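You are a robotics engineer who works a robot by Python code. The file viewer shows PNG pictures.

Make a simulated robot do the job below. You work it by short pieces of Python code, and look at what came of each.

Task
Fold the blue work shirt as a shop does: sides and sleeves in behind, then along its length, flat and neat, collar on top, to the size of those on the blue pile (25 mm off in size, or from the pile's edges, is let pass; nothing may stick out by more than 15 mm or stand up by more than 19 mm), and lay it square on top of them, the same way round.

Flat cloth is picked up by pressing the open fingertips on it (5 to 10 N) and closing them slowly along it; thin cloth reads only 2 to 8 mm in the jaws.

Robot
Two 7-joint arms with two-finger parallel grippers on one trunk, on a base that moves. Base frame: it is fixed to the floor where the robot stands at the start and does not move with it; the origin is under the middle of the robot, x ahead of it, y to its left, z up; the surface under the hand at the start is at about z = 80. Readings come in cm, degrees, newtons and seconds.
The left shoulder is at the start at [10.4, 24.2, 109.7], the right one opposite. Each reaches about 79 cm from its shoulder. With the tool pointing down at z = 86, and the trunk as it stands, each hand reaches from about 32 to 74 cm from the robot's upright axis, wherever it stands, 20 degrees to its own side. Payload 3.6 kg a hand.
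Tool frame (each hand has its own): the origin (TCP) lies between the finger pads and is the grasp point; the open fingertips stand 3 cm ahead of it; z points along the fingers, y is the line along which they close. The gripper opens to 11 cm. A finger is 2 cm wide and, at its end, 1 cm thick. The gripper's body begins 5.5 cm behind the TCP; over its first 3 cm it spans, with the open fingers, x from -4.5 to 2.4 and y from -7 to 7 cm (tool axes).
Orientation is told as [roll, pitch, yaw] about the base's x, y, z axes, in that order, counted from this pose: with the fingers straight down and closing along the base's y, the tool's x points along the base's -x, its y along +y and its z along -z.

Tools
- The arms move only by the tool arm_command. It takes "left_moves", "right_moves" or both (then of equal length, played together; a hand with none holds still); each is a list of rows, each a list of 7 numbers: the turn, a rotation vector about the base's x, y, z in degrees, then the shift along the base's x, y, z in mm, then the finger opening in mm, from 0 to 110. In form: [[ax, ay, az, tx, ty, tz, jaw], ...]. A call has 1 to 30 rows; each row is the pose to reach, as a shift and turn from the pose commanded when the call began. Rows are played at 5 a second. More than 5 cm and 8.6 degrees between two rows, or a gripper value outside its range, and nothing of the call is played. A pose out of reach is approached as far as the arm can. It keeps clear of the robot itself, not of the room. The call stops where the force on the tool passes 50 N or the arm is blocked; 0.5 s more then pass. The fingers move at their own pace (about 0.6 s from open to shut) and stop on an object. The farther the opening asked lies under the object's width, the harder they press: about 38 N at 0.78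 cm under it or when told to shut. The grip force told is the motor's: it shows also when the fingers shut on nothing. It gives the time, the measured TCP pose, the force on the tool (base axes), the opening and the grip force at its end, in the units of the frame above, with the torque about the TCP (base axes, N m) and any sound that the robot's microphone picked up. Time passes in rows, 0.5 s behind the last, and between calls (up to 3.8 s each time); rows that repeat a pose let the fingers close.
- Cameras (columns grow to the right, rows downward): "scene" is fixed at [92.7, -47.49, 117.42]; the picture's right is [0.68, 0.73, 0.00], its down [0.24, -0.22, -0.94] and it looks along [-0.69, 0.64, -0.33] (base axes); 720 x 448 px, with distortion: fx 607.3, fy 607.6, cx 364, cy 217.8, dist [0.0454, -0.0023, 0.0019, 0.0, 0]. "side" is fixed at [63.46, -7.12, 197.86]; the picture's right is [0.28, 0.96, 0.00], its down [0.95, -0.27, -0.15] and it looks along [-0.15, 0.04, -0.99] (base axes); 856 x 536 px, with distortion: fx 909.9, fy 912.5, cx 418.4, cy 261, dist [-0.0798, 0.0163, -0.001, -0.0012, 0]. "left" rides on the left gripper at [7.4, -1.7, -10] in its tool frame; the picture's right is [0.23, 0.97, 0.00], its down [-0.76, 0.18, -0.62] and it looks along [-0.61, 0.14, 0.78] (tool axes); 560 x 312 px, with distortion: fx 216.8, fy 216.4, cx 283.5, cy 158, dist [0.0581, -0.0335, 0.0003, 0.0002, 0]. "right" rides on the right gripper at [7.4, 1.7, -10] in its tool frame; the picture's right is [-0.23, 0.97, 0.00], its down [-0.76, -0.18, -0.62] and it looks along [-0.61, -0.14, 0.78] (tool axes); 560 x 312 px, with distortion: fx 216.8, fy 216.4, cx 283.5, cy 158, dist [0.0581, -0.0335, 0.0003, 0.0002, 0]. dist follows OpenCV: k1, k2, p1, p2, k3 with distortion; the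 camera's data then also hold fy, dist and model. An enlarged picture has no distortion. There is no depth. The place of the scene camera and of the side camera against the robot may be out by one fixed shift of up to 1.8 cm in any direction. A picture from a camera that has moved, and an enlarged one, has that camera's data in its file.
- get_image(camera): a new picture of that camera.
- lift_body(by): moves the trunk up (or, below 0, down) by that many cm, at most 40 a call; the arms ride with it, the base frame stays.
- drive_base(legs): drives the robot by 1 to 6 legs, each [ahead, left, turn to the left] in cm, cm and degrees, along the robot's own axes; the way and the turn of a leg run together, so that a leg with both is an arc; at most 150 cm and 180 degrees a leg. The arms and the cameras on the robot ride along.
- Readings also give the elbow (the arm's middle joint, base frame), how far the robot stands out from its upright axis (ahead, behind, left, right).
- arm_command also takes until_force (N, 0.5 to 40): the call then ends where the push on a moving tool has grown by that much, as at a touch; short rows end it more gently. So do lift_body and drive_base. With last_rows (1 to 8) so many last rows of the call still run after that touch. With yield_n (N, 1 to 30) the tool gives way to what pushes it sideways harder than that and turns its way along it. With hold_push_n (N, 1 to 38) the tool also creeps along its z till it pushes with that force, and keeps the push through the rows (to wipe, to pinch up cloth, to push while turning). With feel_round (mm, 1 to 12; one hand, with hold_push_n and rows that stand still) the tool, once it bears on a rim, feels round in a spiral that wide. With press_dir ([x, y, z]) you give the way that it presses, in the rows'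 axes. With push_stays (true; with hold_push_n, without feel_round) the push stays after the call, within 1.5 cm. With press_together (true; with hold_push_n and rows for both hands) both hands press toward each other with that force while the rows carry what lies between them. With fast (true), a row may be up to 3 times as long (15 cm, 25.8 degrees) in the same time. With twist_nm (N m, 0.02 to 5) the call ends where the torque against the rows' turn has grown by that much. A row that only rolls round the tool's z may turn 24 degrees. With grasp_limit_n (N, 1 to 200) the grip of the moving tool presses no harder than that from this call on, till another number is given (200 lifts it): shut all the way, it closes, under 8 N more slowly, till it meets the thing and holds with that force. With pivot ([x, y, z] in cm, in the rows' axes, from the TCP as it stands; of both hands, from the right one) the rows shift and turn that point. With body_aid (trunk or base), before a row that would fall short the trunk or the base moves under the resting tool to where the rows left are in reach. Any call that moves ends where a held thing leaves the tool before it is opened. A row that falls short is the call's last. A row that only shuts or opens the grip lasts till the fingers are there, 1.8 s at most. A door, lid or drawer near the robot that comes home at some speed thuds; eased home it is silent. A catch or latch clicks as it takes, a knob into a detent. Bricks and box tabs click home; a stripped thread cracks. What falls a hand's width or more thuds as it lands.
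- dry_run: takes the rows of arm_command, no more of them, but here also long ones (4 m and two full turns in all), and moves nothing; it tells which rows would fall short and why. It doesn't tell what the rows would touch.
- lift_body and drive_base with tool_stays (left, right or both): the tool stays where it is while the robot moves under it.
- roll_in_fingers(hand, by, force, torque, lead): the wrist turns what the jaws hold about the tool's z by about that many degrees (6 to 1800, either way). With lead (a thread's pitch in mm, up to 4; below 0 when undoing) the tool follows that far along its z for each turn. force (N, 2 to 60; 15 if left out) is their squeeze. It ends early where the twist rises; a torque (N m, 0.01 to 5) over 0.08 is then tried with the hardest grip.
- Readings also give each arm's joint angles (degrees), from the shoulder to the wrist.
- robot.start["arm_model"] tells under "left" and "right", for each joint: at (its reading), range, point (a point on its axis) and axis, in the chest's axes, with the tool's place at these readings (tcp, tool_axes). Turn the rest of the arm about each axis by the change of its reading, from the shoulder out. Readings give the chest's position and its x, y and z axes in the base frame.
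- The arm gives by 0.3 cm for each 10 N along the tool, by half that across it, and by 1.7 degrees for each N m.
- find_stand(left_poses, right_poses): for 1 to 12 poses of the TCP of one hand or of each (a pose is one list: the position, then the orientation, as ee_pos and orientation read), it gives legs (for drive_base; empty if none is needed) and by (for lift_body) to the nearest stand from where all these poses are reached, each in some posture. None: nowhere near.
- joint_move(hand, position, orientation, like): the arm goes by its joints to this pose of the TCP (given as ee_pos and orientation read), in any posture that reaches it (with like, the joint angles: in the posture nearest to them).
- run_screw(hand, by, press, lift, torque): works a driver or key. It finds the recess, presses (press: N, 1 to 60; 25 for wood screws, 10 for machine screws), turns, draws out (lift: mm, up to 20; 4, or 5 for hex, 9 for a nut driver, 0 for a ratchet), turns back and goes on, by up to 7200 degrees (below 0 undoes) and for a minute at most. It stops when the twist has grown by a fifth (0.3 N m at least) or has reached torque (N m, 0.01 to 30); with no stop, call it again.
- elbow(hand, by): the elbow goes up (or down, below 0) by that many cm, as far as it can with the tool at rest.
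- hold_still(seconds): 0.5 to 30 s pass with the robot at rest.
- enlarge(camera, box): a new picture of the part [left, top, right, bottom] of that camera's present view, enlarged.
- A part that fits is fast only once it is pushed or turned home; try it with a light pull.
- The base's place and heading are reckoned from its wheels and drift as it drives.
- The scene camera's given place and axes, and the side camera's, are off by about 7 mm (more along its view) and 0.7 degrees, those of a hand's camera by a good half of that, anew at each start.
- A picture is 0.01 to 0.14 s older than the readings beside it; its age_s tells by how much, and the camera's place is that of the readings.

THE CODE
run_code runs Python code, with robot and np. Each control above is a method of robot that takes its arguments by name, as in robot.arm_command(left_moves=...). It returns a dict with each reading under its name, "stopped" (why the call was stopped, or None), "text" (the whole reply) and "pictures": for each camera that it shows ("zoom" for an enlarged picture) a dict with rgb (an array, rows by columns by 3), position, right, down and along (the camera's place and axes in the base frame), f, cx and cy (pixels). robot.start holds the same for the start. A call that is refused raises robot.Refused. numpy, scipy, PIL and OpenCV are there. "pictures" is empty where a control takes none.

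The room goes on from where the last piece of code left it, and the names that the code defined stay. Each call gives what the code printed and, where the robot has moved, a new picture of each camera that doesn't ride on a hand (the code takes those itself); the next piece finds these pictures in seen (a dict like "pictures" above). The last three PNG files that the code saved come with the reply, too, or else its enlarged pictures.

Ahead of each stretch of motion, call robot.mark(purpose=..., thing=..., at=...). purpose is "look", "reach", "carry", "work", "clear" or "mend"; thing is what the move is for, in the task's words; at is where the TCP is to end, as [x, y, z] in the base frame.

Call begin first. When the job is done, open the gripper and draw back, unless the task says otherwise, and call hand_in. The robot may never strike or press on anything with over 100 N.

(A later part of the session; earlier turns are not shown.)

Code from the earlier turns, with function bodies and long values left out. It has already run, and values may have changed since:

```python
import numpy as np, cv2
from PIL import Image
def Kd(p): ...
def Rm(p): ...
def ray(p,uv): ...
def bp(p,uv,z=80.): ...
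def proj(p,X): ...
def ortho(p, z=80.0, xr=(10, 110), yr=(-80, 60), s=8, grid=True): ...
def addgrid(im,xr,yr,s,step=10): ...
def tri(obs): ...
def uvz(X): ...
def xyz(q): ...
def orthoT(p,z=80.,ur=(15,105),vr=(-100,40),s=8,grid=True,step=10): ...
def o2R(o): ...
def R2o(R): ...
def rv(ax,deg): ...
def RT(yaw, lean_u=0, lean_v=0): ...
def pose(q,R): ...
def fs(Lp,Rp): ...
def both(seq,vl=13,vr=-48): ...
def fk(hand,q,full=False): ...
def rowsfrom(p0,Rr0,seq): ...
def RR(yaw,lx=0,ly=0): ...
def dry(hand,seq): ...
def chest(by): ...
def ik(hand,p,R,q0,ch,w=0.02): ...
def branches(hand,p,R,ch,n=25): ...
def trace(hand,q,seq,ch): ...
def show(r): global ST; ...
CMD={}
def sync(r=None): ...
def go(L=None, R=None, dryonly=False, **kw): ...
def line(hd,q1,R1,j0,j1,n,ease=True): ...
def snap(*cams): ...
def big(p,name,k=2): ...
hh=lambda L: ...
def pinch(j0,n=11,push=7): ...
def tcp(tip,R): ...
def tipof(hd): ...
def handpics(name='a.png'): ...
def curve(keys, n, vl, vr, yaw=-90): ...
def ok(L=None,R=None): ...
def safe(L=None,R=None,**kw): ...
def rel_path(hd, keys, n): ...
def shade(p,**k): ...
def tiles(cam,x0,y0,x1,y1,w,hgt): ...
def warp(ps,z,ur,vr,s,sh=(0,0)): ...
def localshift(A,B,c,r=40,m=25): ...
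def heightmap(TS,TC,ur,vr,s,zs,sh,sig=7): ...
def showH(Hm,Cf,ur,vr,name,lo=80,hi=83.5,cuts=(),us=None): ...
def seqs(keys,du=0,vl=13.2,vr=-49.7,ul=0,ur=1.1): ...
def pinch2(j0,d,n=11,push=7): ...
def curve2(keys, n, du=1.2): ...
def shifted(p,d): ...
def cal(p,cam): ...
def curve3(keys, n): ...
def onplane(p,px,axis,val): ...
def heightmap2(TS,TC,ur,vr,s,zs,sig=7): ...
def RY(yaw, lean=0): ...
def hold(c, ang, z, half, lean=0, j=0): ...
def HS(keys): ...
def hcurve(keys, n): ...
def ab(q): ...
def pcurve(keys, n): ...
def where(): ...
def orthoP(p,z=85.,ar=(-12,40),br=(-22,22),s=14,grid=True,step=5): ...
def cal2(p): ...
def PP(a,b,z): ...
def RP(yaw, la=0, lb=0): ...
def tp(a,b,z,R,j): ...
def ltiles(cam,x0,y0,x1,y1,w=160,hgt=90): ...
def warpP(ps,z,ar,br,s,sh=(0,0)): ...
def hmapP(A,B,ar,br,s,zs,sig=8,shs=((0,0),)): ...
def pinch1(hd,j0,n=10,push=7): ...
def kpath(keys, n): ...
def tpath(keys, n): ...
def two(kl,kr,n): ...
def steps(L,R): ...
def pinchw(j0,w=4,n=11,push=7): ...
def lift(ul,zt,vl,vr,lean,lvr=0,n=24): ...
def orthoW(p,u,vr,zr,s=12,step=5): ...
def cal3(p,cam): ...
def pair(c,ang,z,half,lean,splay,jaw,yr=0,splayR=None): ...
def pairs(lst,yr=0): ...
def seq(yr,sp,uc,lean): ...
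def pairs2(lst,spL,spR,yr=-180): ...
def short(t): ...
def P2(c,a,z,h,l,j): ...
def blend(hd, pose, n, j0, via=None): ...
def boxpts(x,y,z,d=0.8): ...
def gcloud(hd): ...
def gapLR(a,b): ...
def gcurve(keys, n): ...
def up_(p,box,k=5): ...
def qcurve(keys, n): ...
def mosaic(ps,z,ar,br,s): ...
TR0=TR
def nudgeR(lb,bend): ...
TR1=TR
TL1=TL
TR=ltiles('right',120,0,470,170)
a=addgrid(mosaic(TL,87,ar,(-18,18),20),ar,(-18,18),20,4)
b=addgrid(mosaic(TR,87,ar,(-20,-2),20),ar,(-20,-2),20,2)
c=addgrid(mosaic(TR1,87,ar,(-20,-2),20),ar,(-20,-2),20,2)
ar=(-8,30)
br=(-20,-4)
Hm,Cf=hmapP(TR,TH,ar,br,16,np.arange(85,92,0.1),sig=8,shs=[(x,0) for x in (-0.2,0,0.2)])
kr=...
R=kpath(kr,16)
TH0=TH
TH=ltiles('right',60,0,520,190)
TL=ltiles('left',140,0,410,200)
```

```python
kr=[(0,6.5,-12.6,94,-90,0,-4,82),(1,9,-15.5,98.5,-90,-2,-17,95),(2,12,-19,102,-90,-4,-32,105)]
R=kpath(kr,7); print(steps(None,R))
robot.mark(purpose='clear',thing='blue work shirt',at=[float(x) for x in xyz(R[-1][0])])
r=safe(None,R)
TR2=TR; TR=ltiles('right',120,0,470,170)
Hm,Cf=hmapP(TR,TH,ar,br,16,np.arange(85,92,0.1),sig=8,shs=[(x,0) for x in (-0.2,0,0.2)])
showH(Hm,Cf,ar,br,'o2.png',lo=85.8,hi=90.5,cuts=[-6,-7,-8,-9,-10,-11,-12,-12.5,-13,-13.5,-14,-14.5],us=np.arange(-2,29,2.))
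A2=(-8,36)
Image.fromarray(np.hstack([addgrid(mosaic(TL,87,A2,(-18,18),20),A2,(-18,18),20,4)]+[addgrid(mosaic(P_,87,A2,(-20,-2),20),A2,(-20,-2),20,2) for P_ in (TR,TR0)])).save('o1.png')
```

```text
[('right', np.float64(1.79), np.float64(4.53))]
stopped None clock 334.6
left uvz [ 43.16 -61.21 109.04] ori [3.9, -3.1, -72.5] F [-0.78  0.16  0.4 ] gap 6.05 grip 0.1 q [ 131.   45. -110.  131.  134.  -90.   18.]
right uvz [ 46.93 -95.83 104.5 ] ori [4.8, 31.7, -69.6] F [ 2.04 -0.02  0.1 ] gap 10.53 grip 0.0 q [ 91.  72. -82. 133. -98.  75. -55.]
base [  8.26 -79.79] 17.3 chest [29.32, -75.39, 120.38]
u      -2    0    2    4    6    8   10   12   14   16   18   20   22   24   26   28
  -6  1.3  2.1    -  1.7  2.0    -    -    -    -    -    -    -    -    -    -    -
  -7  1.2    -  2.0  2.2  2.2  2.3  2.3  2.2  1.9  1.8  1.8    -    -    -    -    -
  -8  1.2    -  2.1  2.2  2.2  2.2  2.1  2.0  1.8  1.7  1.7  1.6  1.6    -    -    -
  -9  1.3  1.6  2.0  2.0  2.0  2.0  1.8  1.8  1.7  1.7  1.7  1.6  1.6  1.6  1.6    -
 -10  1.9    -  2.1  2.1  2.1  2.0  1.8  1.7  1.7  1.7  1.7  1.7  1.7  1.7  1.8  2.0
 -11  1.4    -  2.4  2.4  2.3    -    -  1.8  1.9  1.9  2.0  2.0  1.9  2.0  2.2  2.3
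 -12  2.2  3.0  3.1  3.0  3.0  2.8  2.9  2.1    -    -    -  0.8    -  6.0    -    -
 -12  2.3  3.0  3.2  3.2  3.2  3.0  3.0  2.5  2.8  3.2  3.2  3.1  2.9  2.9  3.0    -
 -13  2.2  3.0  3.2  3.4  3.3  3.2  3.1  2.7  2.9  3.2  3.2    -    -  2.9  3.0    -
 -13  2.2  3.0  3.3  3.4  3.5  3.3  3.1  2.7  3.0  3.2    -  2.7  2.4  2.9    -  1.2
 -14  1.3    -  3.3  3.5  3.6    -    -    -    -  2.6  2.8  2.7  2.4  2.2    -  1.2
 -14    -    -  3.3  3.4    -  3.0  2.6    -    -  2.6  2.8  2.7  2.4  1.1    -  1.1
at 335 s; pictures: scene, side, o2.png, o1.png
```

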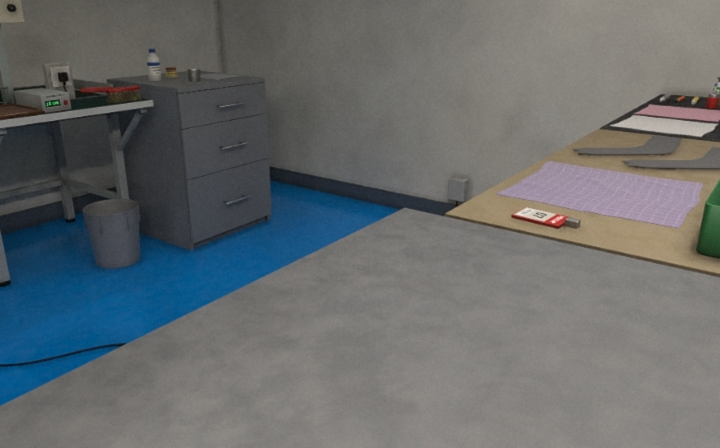

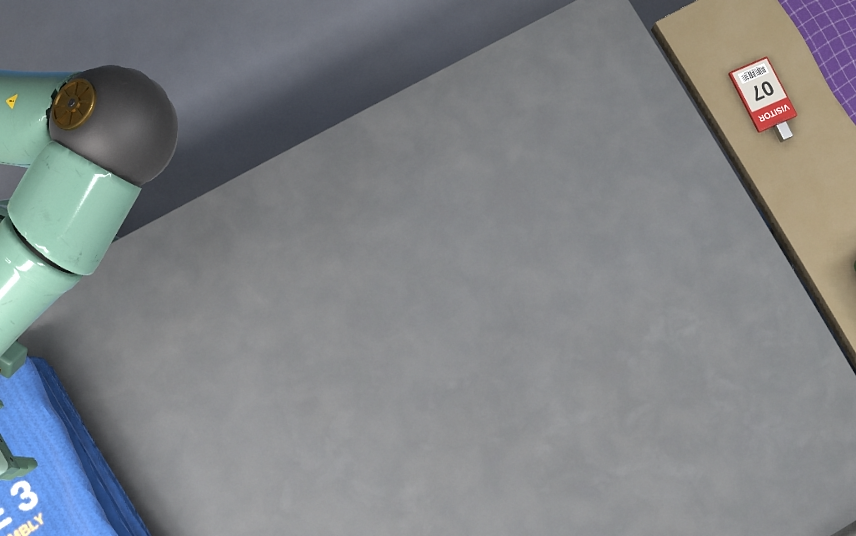

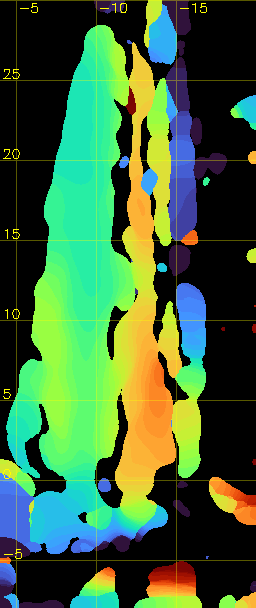

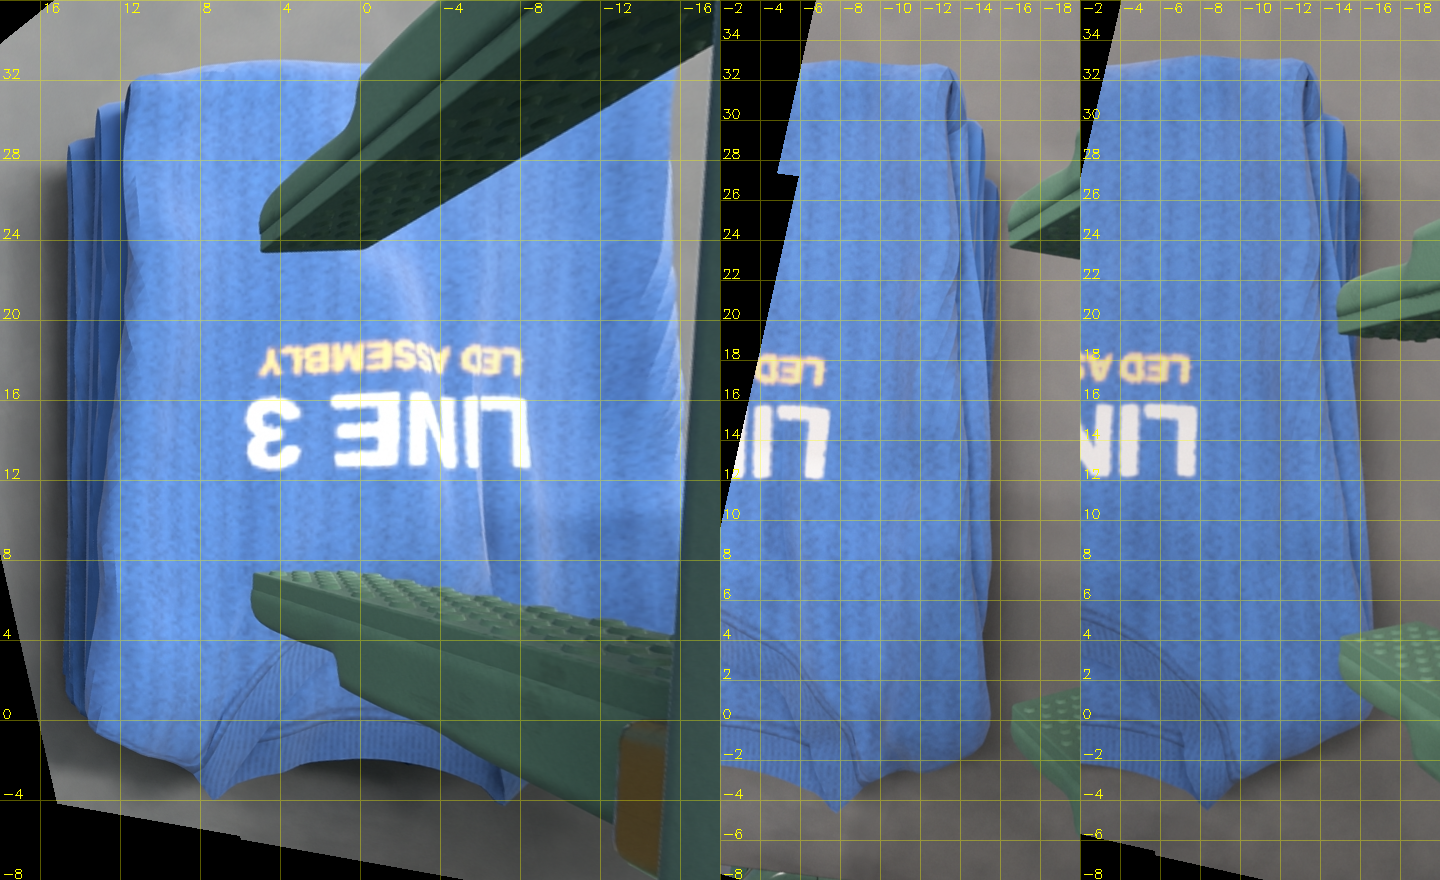

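```python
bx=[[0,y,130,min(536,y+82)] for y in (345,400,454)]
SS=[cal3(robot.enlarge(camera='side',box=b)['pictures']['zoom'],'side') for b in bx]
# align the overhead camera on the print, then read heights relative to it
ar=(4,29); br=(2,15); best=[]
A_=np.clip(warpP(TL,88,(12,20),(1.5,7),16),-.3,.3)
for da in np.arange(1.0,2.6,0.1):
    for db in np.arange(0.4,2.0,0.1):
        B_=np.clip(warpP(SS,88,(12,20),(1.5,7),16,(da,db)),-.3,.3); best.append((float((A_*B_).sum()/np.sqrt((A_**2).sum()*(B_**2).sum())),da,db))
best.sort(reverse=True); print(np.round(best[:3],2)); _,da,db=best[0]
Hm,Cf=hmapP(TL,SS,ar,br,16,np.arange(85,91.5,0.1),sig=10,shs=[(da,db+x) for x in (-0.15,0,0.15)])
showH(Hm,Cf,ar,br,'o2.png',lo=85.8,hi=90.5,cuts=[3,5,6,7,8,9,10,10.5,11,11.5,12,12.5],us=np.arange(8,28,2.))
Hm,Cf=hmapP(TL,TR,(24,36),(-18,0),16,np.arange(85,91.5,0.1),sig=7,shs=[(x,0) for x in (-0.75,-0.6,-0.45,-0.3,-0.15)])
showH(Hm,Cf,(24,36),(-18,0),'o3.png',lo=85.8,hi=90.5,cuts=[-7,-8,-9,-10,-11,-12,-13],us=np.arange(25,33.5,1.))
Image.fromarray(np.vstack([t['rgb'] for t in (robot.enlarge(camera='left',box=[290,30,420,150])['pictures']['zoom'],robot.enlarge(camera='right',box=[340,0,470,110])['pictures']['zoom'])])).resize((1120,1248),Image.LANCZOS).save('o1.png')
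```

```text
[[0.7  2.1  1.2 ]
 [0.64 2.1  1.3 ]
 [0.61 2.   1.2 ]]
u       8   10   12   14   16   18   20   22   24   26
   3    -    -  2.3  2.4  2.4  2.4    -    -    -    -
   5    -    -  2.2  2.2  2.1  2.3    -    -    -    -
   6    -    -    -  2.0  2.1  2.1  2.1    -    -    -
   7  1.7    -    -  1.9  2.0  2.0  2.0    -    -    -
   8  2.1  2.0    -  2.0  2.0  2.0  2.1    -    -    -
   9  2.2  2.2  2.1  2.1  2.2    -  2.8    -    -    -
  10  2.5  2.5  2.4  2.4  2.6  3.2  3.2    -    -    -
  10  2.8  2.7  2.7  2.9  3.2  3.3  3.4  3.5    -    -
  11  3.0  2.9  3.0  3.1  3.3  3.4  3.5  3.5    -    -
  11  3.1  3.0  3.1  3.2  3.3  3.4  3.5  3.5  3.4    -
  12  3.3  3.1  3.2  3.2  3.3  3.4  3.4  3.4  4.3    -
  12  3.3  3.1  3.2  3.1  3.2 -0.8  0.1 -0.3  5.0    -
u      25   26   27   28   29   30   31   32   33
  -7  1.6  1.6    -    -    -    -    -  1.3    -
  -8  1.6  1.5    -    -    -    -    - -0.0    -
  -9  1.6  1.6  1.6    -    -    -    -    -    -
 -10  1.7  1.7  1.8    -    -    -    -    -  0.3
 -11 -0.1  1.1 -0.0  0.1    -    -    -  1.8  1.7
 -12  3.6  0.3  0.3 -0.8    -    -    -  2.3  0.9
 -13  2.9  3.0  0.4  2.8  3.6  0.6  4.2    -    -
at 335 s; pictures: o2.png, o3.png, o1.png
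```

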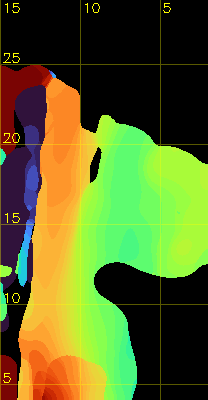

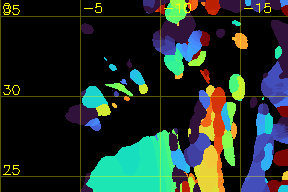

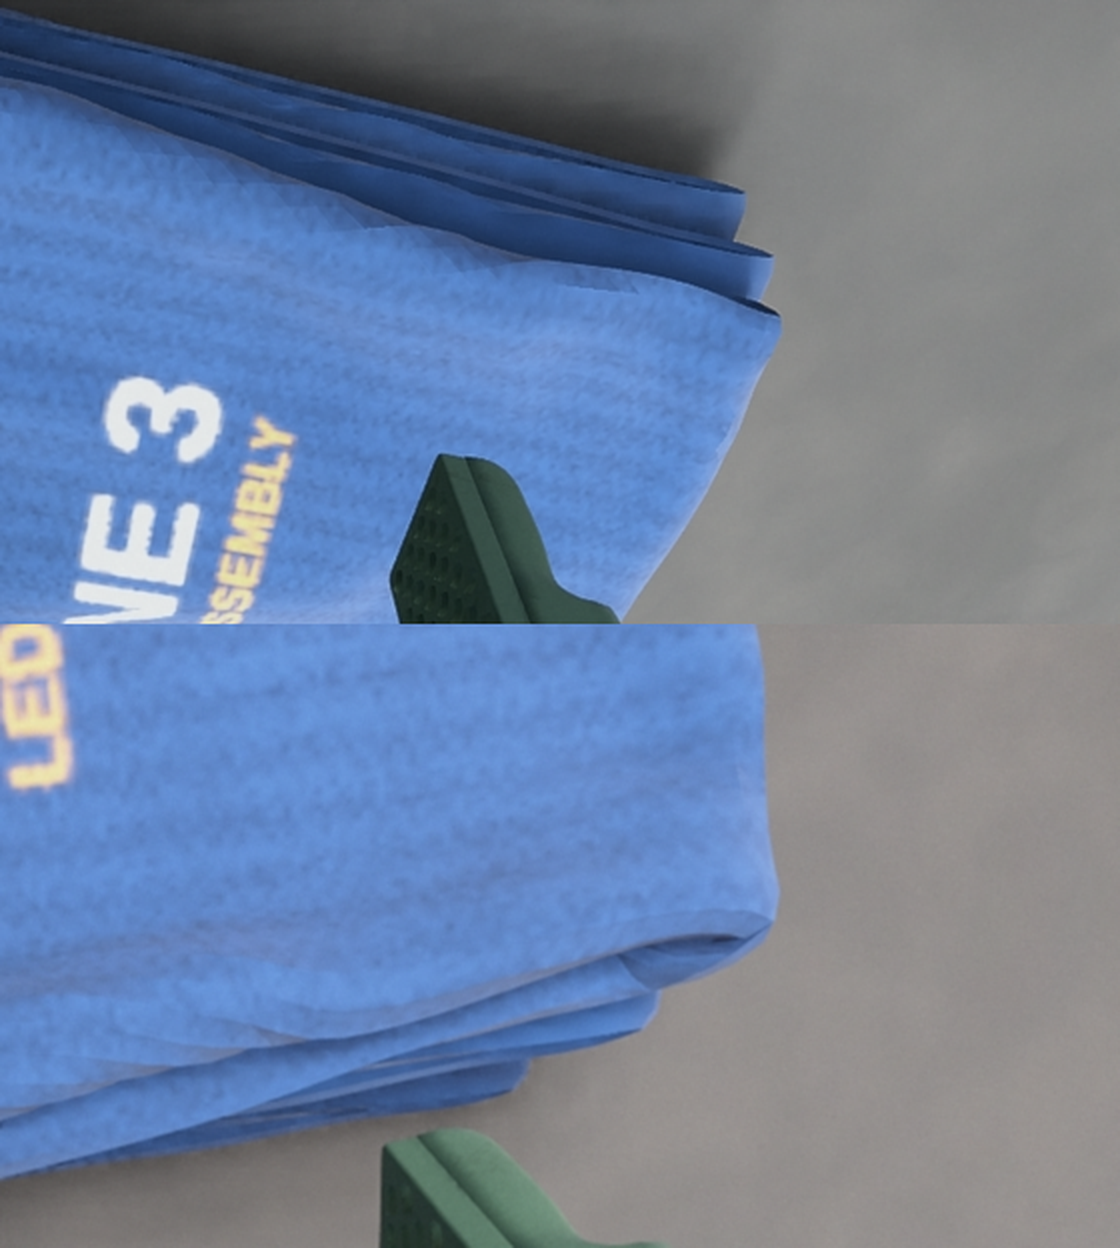

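```python
kr=[(0,12,-19,102,-90,-4,-32,105),(1.6,11.2,-14.6,95.5,-88,-1,-12,108),(2.8,11,-13.1,90.6,-85.5,0,0,108),(3.7,11,-13.15,88.7,-85.5,0,0,108),(4.6,11,-13.4,87.4,-85.5,0,0,108),(5.2,11,-13.45,87.15,-85.5,0,0,108),(6.2,11,-13.45,88.8,-85.5,0,0,108),(7,10,-13.2,91.5,-87,0,-1,108),(7.8,8,-12.6,94,-90,0,-4,108)]
kl=[(0,12,14,106,-90,-4,3,60),(1.6,17.5,11.8,96.5,-90,-1,1,62),(2.8,19.5,10.8,90.6,-90,0,0,62),(3.7,19.5,10.85,88.7,-90,0,0,62),(4.6,19.5,11.25,87.4,-90,0,0,62),(5.2,19.5,11.3,87.15,-90,0,0,62),(6.2,19.5,11.3,88.8,-90,0,0,62),(7,20,10.8,91.8,-90,0,1,75),(7.8,21,9.8,95,-90,0,2,100)]
L,R=kpath(kl,24),kpath(kr,24); print(steps(L,R),min(gapLR(a,b) for a,b in zip(L,R)))
robot.mark(purpose='work',thing='blue work shirt',at=[float(x) for x in xyz(R[15][0])])
r=safe(L,R)
THR=ltiles('right',60,0,520,190); THL=ltiles('left',0,0,520,220)
A2=(-8,36)
Image.fromarray(np.hstack([addgrid(mosaic(THL,87.5,A2,(-18,18),20),A2,(-18,18),20,4),addgrid(mosaic(THR,87.5,A2,(-20,-2),20),A2,(-20,-2),20,2)])).save('o1.png')
```

```text
[('left', np.float64(2.58), np.float64(0.9)), ('right', np.float64(1.8), np.float64(4.48))] 9.189035595609989
stopped None clock 339.9
left uvz [ 52.73 -64.47  98.03] ori [-0.1, -2.3, -72.2] F [-0.27  0.16  0.2 ] gap 10.0 grip 0.1 q [ 110.   31. -111.  107.  122.  -84.    8.]
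right uvz [ 42.25 -88.43  97.  ] ori [-0.1, 3.7, -72.1] F [ 0.1  -0.02  0.6 ] gap 10.81 grip 0.0 q [  96.   38.  -98.  134. -126.   97.  -24.]
base [  8.26 -79.79] 17.3 chest [29.37, -75.35, 120.26]
at 340 s; pictures: scene, side, o1.png
```

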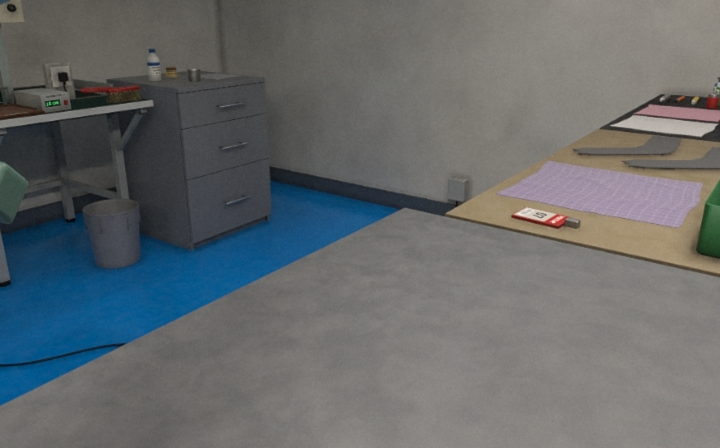

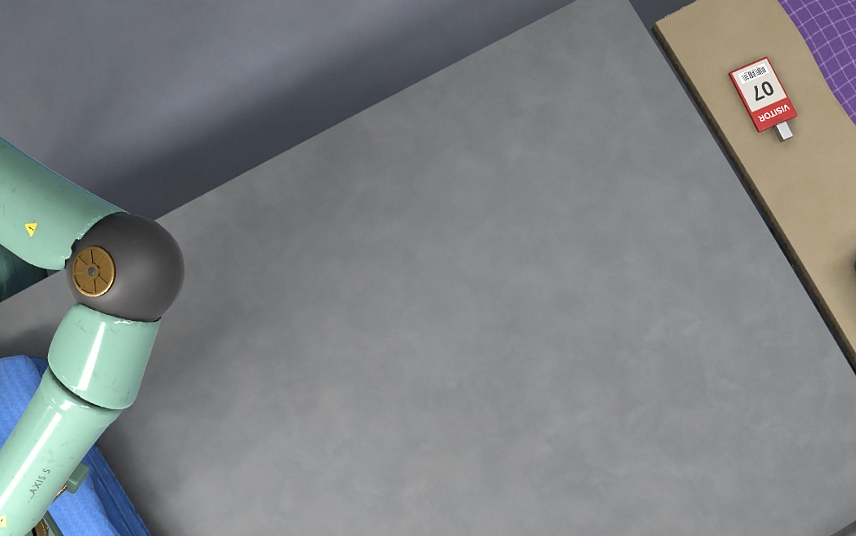

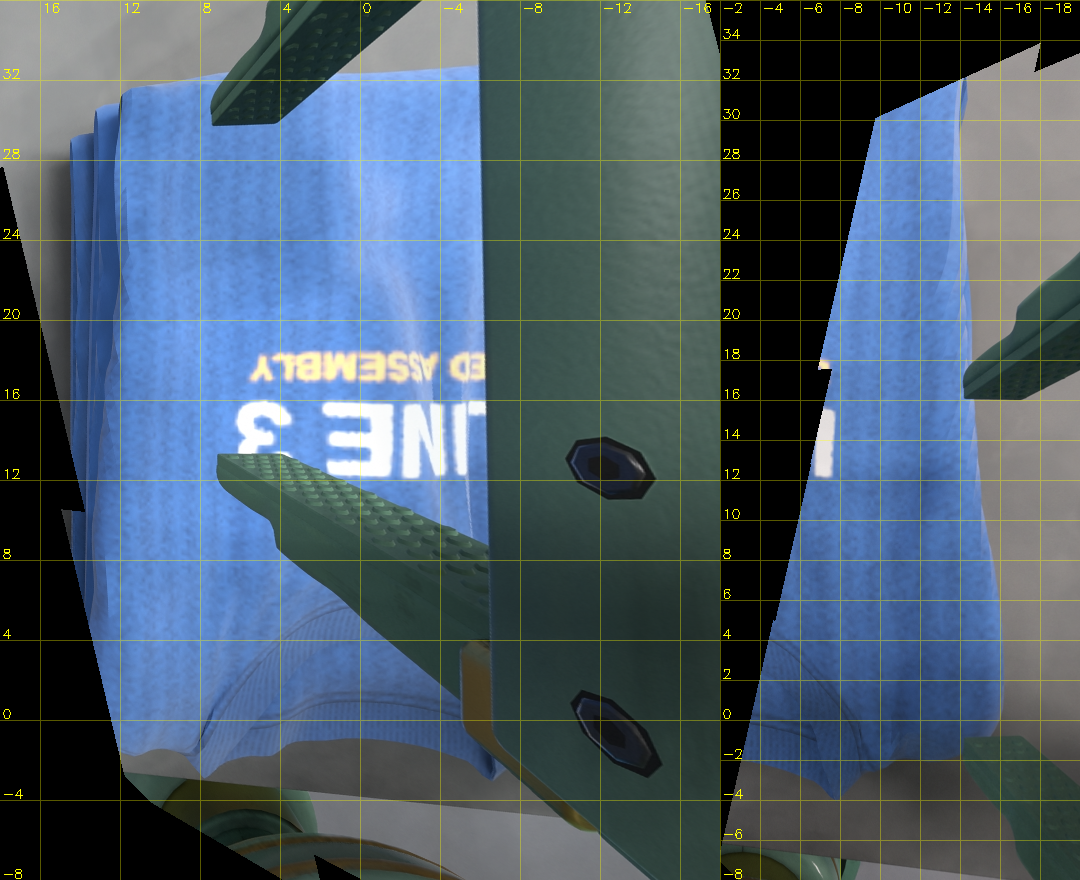

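```python
kr=[(0,8,-12.6,94,-90,0,-4,108),(1,10,-15.8,99.5,-90,-2,-19,110),(2,12,-19,104,-90,-4,-34,110)]
kl=[(0,21,9.8,95,-90,0,2,100),(1,17,13,101.5,-90,-2,2.5,106),(2,13,16,107,-90,-4,3,110)]
L,R=kpath(kl,9),kpath(kr,9); print(steps(L,R))
robot.mark(purpose='clear',thing='blue work shirt',at=[float(x) for x in xyz(L[-1][0])])
r=safe(L,R)
TR=ltiles('right',120,0,470,170); TL=ltiles('left',130,0,420,200)
ar=(-8,34)
HmR,CfR=hmapP(TR,THR,ar,(-20,-4),16,np.arange(85,92,0.1),sig=8,shs=[(x,0) for x in (-0.2,0,0.2)])
showH(HmR,CfR,ar,(-20,-4),'r.png',lo=85.8,hi=90.5,cuts=[-8,-10,-11,-12,-13,-13.5,-14,-14.5],us=np.arange(-2,31,2.))
HmL,CfL=hmapP(TL,THL,ar,(-8,16),16,np.arange(85,92,0.1),sig=9,shs=[(0,x) for x in (-0.15,0,0.15)])
showH(HmL,CfL,ar,(-8,16),'l.png',lo=85.8,hi=90.5,cuts=[12.5,12,11,10,9,8,6,4,2,0,-2,-4],us=np.arange(-2,33,2.))
Image.fromarray(np.hstack([np.array(Image.open('l.png')),np.array(Image.open('r.png'))])).save('o2.png')
Image.fromarray(np.hstack([addgrid(mosaic(TL,87.3,A2,(-18,18),20),A2,(-18,18),20,2),addgrid(mosaic(TR,87.3,A2,(-20,0),20),A2,(-20,0),20,2)])).save('o1.png')
H=handpics('s3.png')
```

```text
[('left', np.float64(1.93), np.float64(0.46)), ('right', np.float64(1.62), np.float64(3.36))]
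stopped None clock 342.2
left uvz [ 43.94 -59.12 110.05] ori [4.0, -2.9, -72.4] F [-0.2   0.04  0.1 ] gap 10.89 grip 0.0 q [ 132.   49. -110.  130.  136.  -93.   14.]
right uvz [ 46.83 -95.88 106.4 ] ori [4.9, 33.7, -69.5] F [ 2.67  0.06 -0.2 ] gap 10.81 grip 0.1 q [ 92.  73. -80. 133. -94.  76. -56.]
base [  8.26 -79.79] 17.3 chest [29.32, -75.39, 120.49]
u      -2    0    2    4    6    8   10   12   14   16   18   20   22   24   26   28   30
  -8  1.2  1.2  1.9  2.0  2.0  2.0  1.9  1.7  1.6  1.6  1.6  1.5  1.5  1.5    -    -    -
 -10  1.4  1.5  1.9  1.9  1.8  1.8  1.7  1.6  1.6  1.6  1.6  1.6  1.6  1.5  1.6  1.8    -
 -11  1.7    -  2.2  2.1  2.0 -0.1    -  1.8  1.8  1.6  1.7  1.8  1.8  1.8  1.8  2.1    -
 -12  1.5  2.9  3.0  2.7  2.6  2.5  2.7  2.2  2.2    -  2.0  2.6    -  5.9    -    -    -
 -13  1.9  2.9  3.0  3.0  2.8  2.9  3.0  2.9  2.9    -  2.4  2.5    -  2.8  2.9    -    -
 -13  1.9    -  3.1  3.1  2.9  3.0  3.0  2.9  3.0    -  2.5  2.4  2.3  2.9    -  1.1  2.6
 -14  1.2    -  3.1  3.2  3.0  3.1    -    -    -    -  5.4  2.4  2.3  2.1    -  1.0  2.6
 -14    -    -  3.2  3.2  3.0  3.1  2.5  2.5  2.2    -  5.4  2.4  2.3  1.1    -  1.0 -0.4
u      -2    0    2    4    6    8   10   12   14   16   18   20   22   24   26   28   30   32
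  12    -    -  2.9  3.0  3.0  2.7  2.7  2.6  2.5  2.6  2.5  2.3  3.3  3.2  3.2  3.2  3.6 -0.7
  12    -    -  2.9  3.0  3.0  2.7  2.7  2.6  2.7  2.7  2.6  3.2  3.3  2.1  1.8  1.7  1.6 -0.7
  11    -  1.8  2.8  2.9  2.8  2.6  2.5  2.5  2.6  2.7  3.0  3.0  3.0  2.8  2.8  2.7  3.7  3.2
  10  1.2  1.6  2.6  2.6  2.5  2.3  2.2  2.2  2.1  2.3  2.7  2.9  2.8  2.6  2.5  2.6  2.8  2.9
   9  0.9  1.9  2.3  2.3  2.1  2.1  2.0  2.0  2.0  2.1  2.3  2.5  2.5  2.3  2.2  2.5  2.5  2.6
   8  0.9  1.7    -  2.1  2.0  2.0  1.9  1.9  1.8  1.9  2.0  2.2  2.2  2.2  2.2  2.3  1.4  1.6
   6    -    -    -  1.9  2.1  2.1  2.0    -  1.8  2.0  2.2  2.2  2.1  2.0  2.2  2.4    -    -
   4    -    -    -  1.7  2.1 -0.7    -    -  2.2  2.2  2.4  2.6  2.6  2.3  2.2  2.5    -    -
   2    -    -    -  1.4  1.7    -    -    -  2.6  2.6  2.5  2.7  2.9  2.8  2.5  2.4  2.1    -
   0    -    -  0.9  1.2    -    -    -    -  2.8  2.9  2.9  2.9  2.7  2.3  2.3  1.9  2.1 -0.6
  -2    -    -  0.8    -  5.2    -  5.4  2.8  1.7  2.6  2.7  2.3  1.9  1.8  1.8  1.8  2.2  3.1
  -4    -  0.4    -  6.1  4.4  4.2  3.7  2.2  2.0  2.1  2.0  2.0 -0.7  1.8  1.7  1.8  1.8  1.9
at 342 s; pictures: scene, side, o2.png, o1.png, s3.png
```

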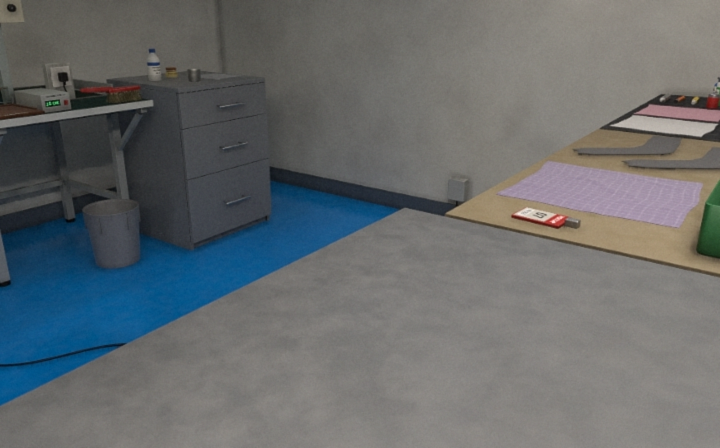

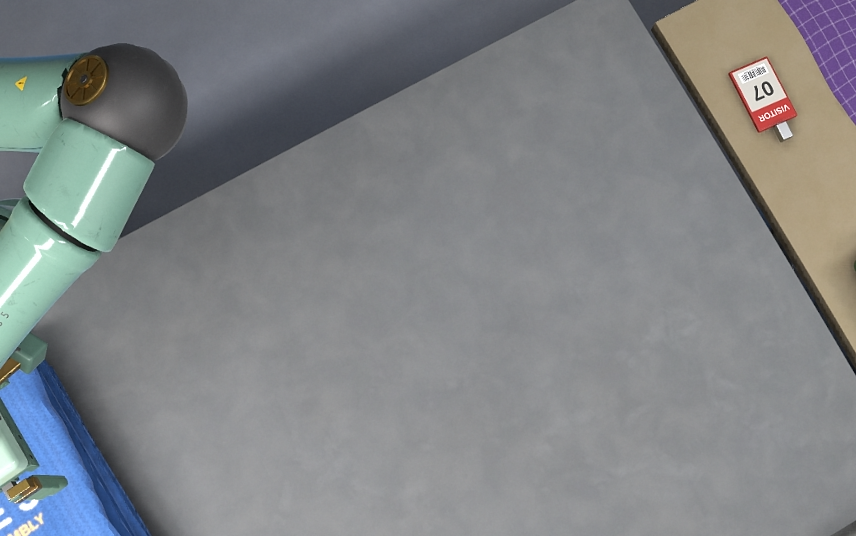

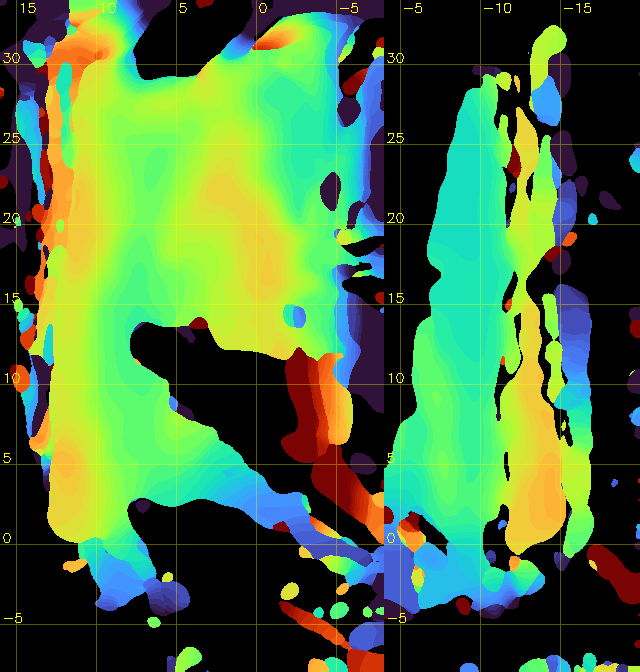

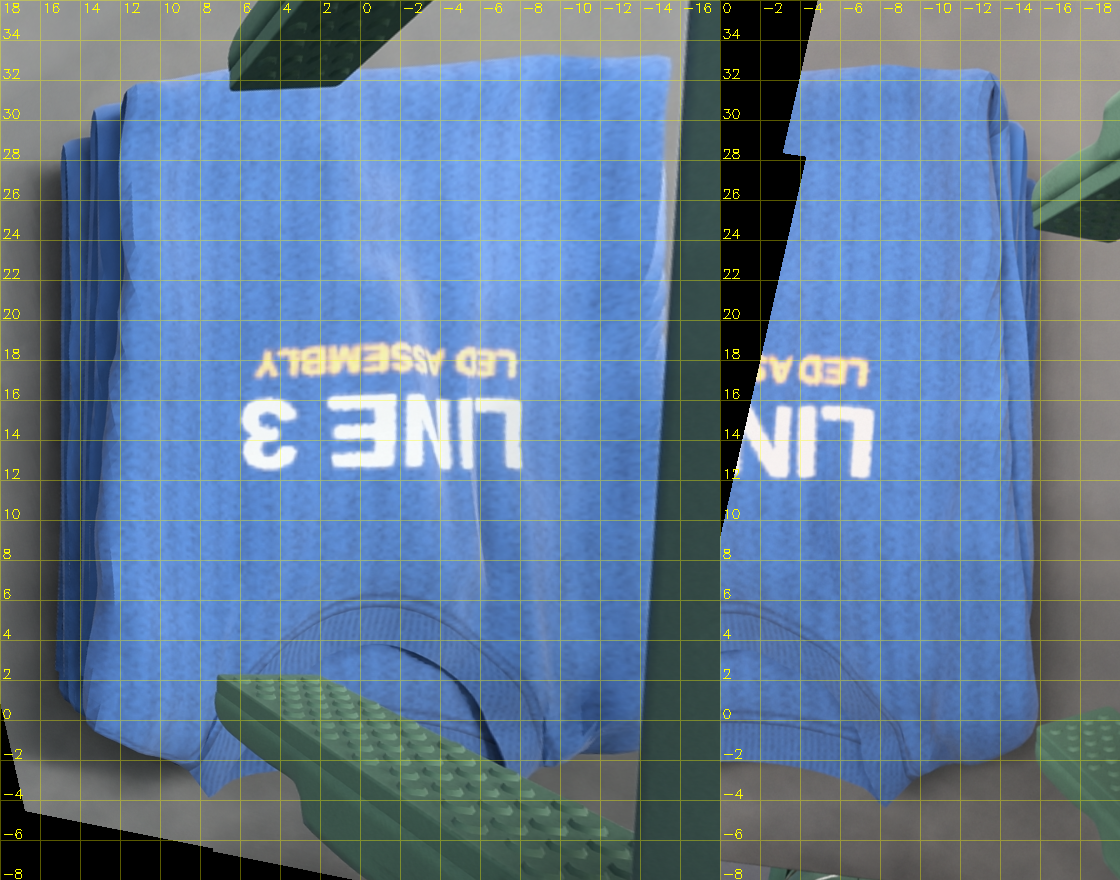

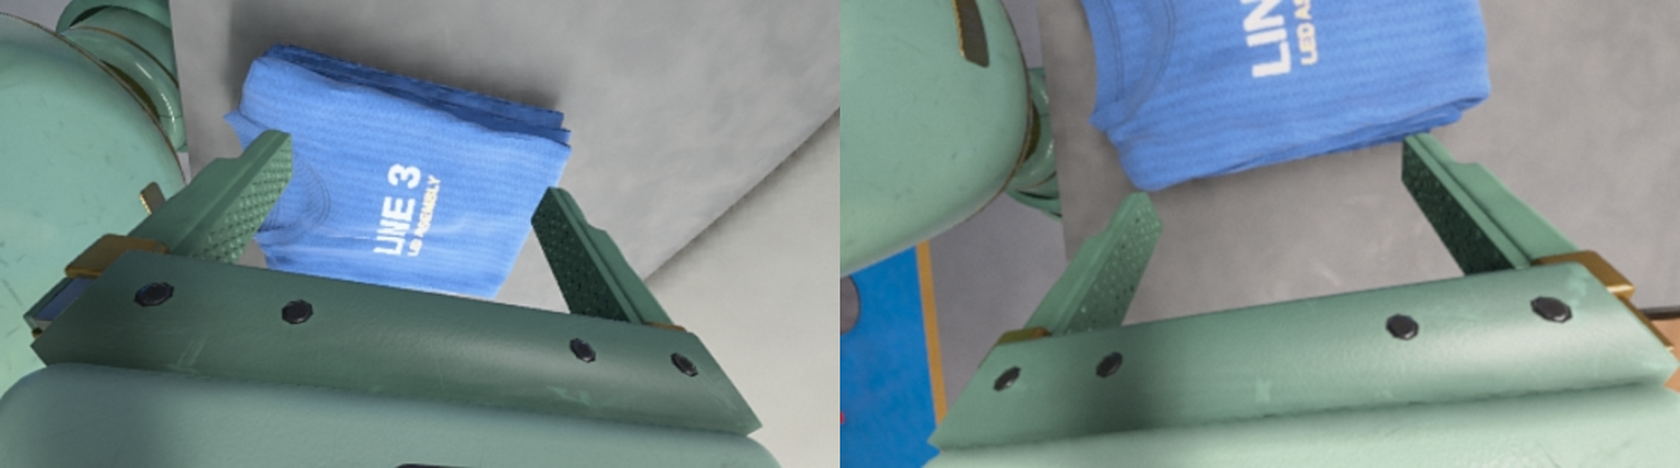

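```python
lb=-25; c,s=np.cos(np.radians(25)),np.sin(np.radians(25)); T=lambda b,z:(b+c,z+s)
k1=[(0,13,16,107,-90,-4,3,110),(1,8.5,17,97,-90,-2,-8,84),(2,5.4,17.2,89.5,-90,0,-20,60),(2.7,4.8,*T(15.4,86.2),-90,0,lb,54)]
k2=[(0,4.8,*T(15.4,86.2),-90,0,lb,54),(1,4.7,*T(13.6,86.15),-90,0,lb,54),(2,4.5,*T(12.2,86.2),-90,0,lb,54),(3.2,4.3,*T(10.4,86.2),-90,0,lb,54)]
A_,B_=kpath(k1,13),kpath(k2,10); print(steps(A_+B_,None),short(ok(A_+B_,None)),round(min(gapLR(x,(uvz(CMD['right'][0]),CMD['right'][1])) for x in A_+B_),1))
if 'every row' in ok(A_+B_,None):
    robot.mark(purpose='reach',thing='blue work shirt',at=[float(x) for x in xyz(A_[-1][0])])
    r=safe(A_,None)
    robot.mark(purpose='work',thing='blue work shirt',at=[float(x) for x in xyz(B_[-1][0])])
    r=safe(B_,None,until_force=6); print(ab(tipof('left')),tipof('left')[2])
    H=handpics('s3.png')
```

```text
[('left', np.float64(2.51), np.float64(2.76))] every row is in reach 13.6
stopped None clock 345.2
left uvz [ 36.08 -61.16  89.38] ori [-0.2, 24.9, -72.5] F [-0.98 -0.31  0.4 ] gap 5.49 grip 0.1 q [ 108.   15. -131.  130.  111.  -92.   50.]
right uvz [ 46.82 -95.9  106.39] ori [4.9, 33.6, -69.5] F [ 2.8  -0.28  0.  ] gap 10.81 grip 0.0 q [ 92.  73. -80. 133. -94.  76. -56.]
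base [  8.26 -79.79] 17.3 chest [29.31, -75.42, 120.49]
stopped None clock 347.7
left uvz [ 36.06 -66.12  89.39] ori [-0.2, 24.9, -72.5] F [-0.38  1.1   1.1 ] gap 5.38 grip 0.1 q [ 107.    6. -127.  124.  116.  -92.   52.]
right uvz [ 46.82 -95.9  106.39] ori [4.9, 33.6, -69.5] F [ 2.82 -0.18  0.1 ] gap 10.81 grip 0.0 q [ 92.  73. -80. 133. -94.  76. -56.]
base [  8.26 -79.79] 17.3 chest [29.31, -75.42, 120.49]
[ 4.18 11.31] 86.66888453519321
at 348 s; pictures: scene, side, s3.png
```

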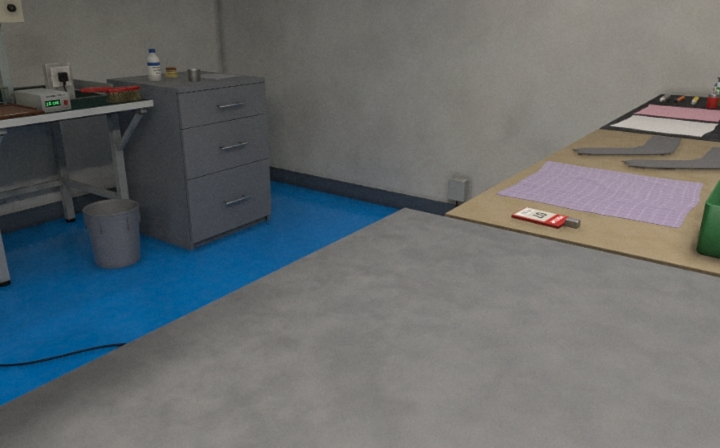

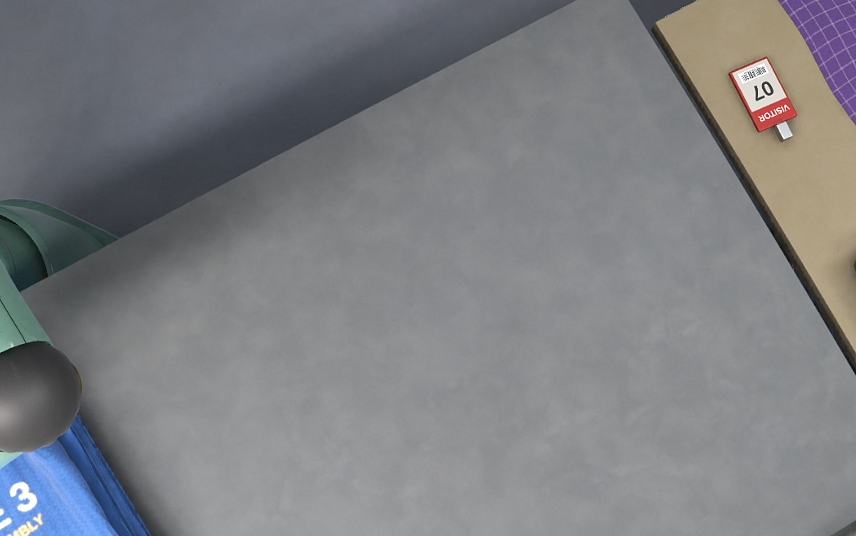

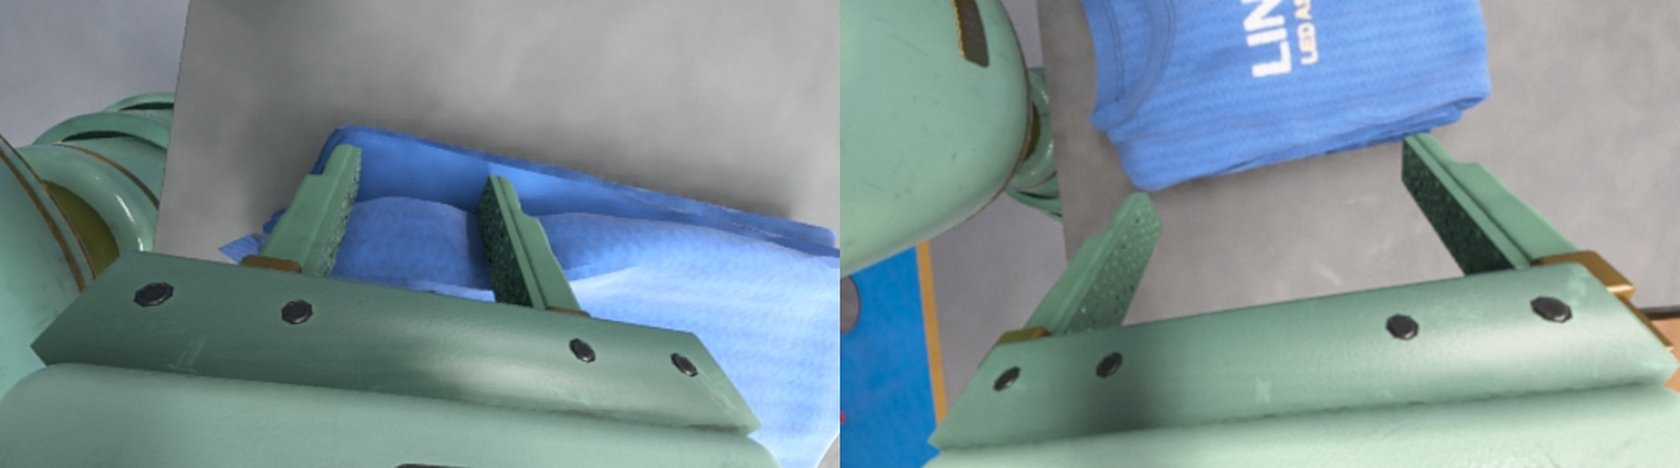

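```python
k=[(0,4.18,11.31,86.67,-90,0,-25,54),(1,4.3,13.4,86.75,-90,0,-25,56),(2,4.6,16,88,-90,0,-23,70),(2.8,5,17,90.5,-90,0,-19,100)]
L=kpath(k,8); robot.mark(purpose='clear',thing='blue work shirt',at=[float(x) for x in xyz(L[-1][0])]); r=safe(L,None)
V1=ltiles('left',110,60,560,220)
k=[(0,5,17,90.5,-90,0,-19,100),(1,8.5,15.5,94.5,-90,-1,-9,106),(2,13,13.5,98,-90,-2,0,110)]
L=kpath(k,6); robot.mark(purpose='clear',thing='blue work shirt',at=[float(x) for x in xyz(L[-1][0])]); r=safe(L,None)
V2=ltiles('left',60,0,480,200)
ar=(-8,26); br=(0,18)
HmL,CfL=hmapP(V1,V2,ar,br,16,np.arange(85,92,0.1),sig=8,shs=[(0,x) for x in (-0.15,0,0.15)])
showH(HmL,CfL,ar,br,'o2.png',lo=85.8,hi=90.5,cuts=[13,12.5,12,11.5,11,10,9,8,7,6,4],us=np.arange(-2,25,2.))
Image.fromarray(np.hstack([addgrid(mosaic(P_,87.5,ar,br,24),ar,br,24,2) for P_ in (V1,V2,TL)])).save('o1.png')
for p in (V1[0],V2[0],TL[0]): print(np.round(ab(uvz(p['position'])),1),round(p['position'][2],1))
```

```text
stopped None clock 350.5
left uvz [ 36.32 -60.1   93.37] ori [0.1, 19.2, -72.0] F [-0.61  0.02  0.3 ] gap 10.0 grip 0.2 q [ 114.   24. -127.  137.  112.  -91.   46.]
right uvz [ 46.82 -95.89 106.38] ori [4.9, 33.7, -69.6] F [ 2.82 -0.18  0.  ] gap 10.81 grip 0.0 q [ 92.  73. -79. 133. -94.  76. -56.]
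base [  8.26 -79.79] 17.3 chest [29.35, -75.4, 120.37]
stopped None clock 352.2
left uvz [ 44.44 -61.78 101.  ] ori [1.9, 0.2, -71.8] F [-0.61  0.02  0.4 ] gap 10.78 grip 0.0 q [ 119.   40. -114.  128.  120.  -86.   21.]
right uvz [ 46.81 -95.9  106.4 ] ori [4.9, 33.6, -69.5] F [ 2.8  -0.28  0.  ] gap 10.81 grip 0.1 q [ 92.  73. -79. 133. -94.  76. -56.]
base [  8.26 -79.79] 17.3 chest [29.33, -75.4, 120.37]
u      -2    0    2    4    6    8   10   12   14   16   18   20   22   24
  13    -  0.1  0.9  0.5  0.2 -0.5 -0.2 -0.6    -    -    -  1.9  1.1  0.9
  12    - -0.3  0.9 -0.6 -0.8 -0.7  1.3 -0.8    -    -    -  5.6  3.3  3.5
  12    - -0.3 -0.6 -0.6 -0.7 -0.7  3.2 -0.7 -0.7    -    -  5.5  3.2  2.3
  11    -  1.4 -0.8 -0.8 -0.7 -0.6  3.3  3.2 -0.7    -    -    -  3.1  2.4
  11    -  0.9 -0.8  2.4    -    -  3.2    -    -    -    -    -  2.9  0.1
  10    -    - -0.3  0.9    -  1.2    -    -    -    -  0.8    -    -    -
   9    - -0.7 -0.8    -    - -0.8    -    -    -    -    - -0.5    -    -
   8    -    -    -    -    -    -    -    -    -    -    -    - -0.6    -
   7    -    -    -    -    -    -    -    -    -    -    -    - -0.8    -
   6    -    -    -    -    -    -    -    -    -    -    -    -    -    -
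   4    -    -    -    -    -    -    -    -    -    -    -    -    -    -
[ 3.3 19.7] 105.3
[10.8 20.8] 111.0
[10.3 24.1] 119.6
at 352 s; pictures: scene, side, o2.png, o1.png
```

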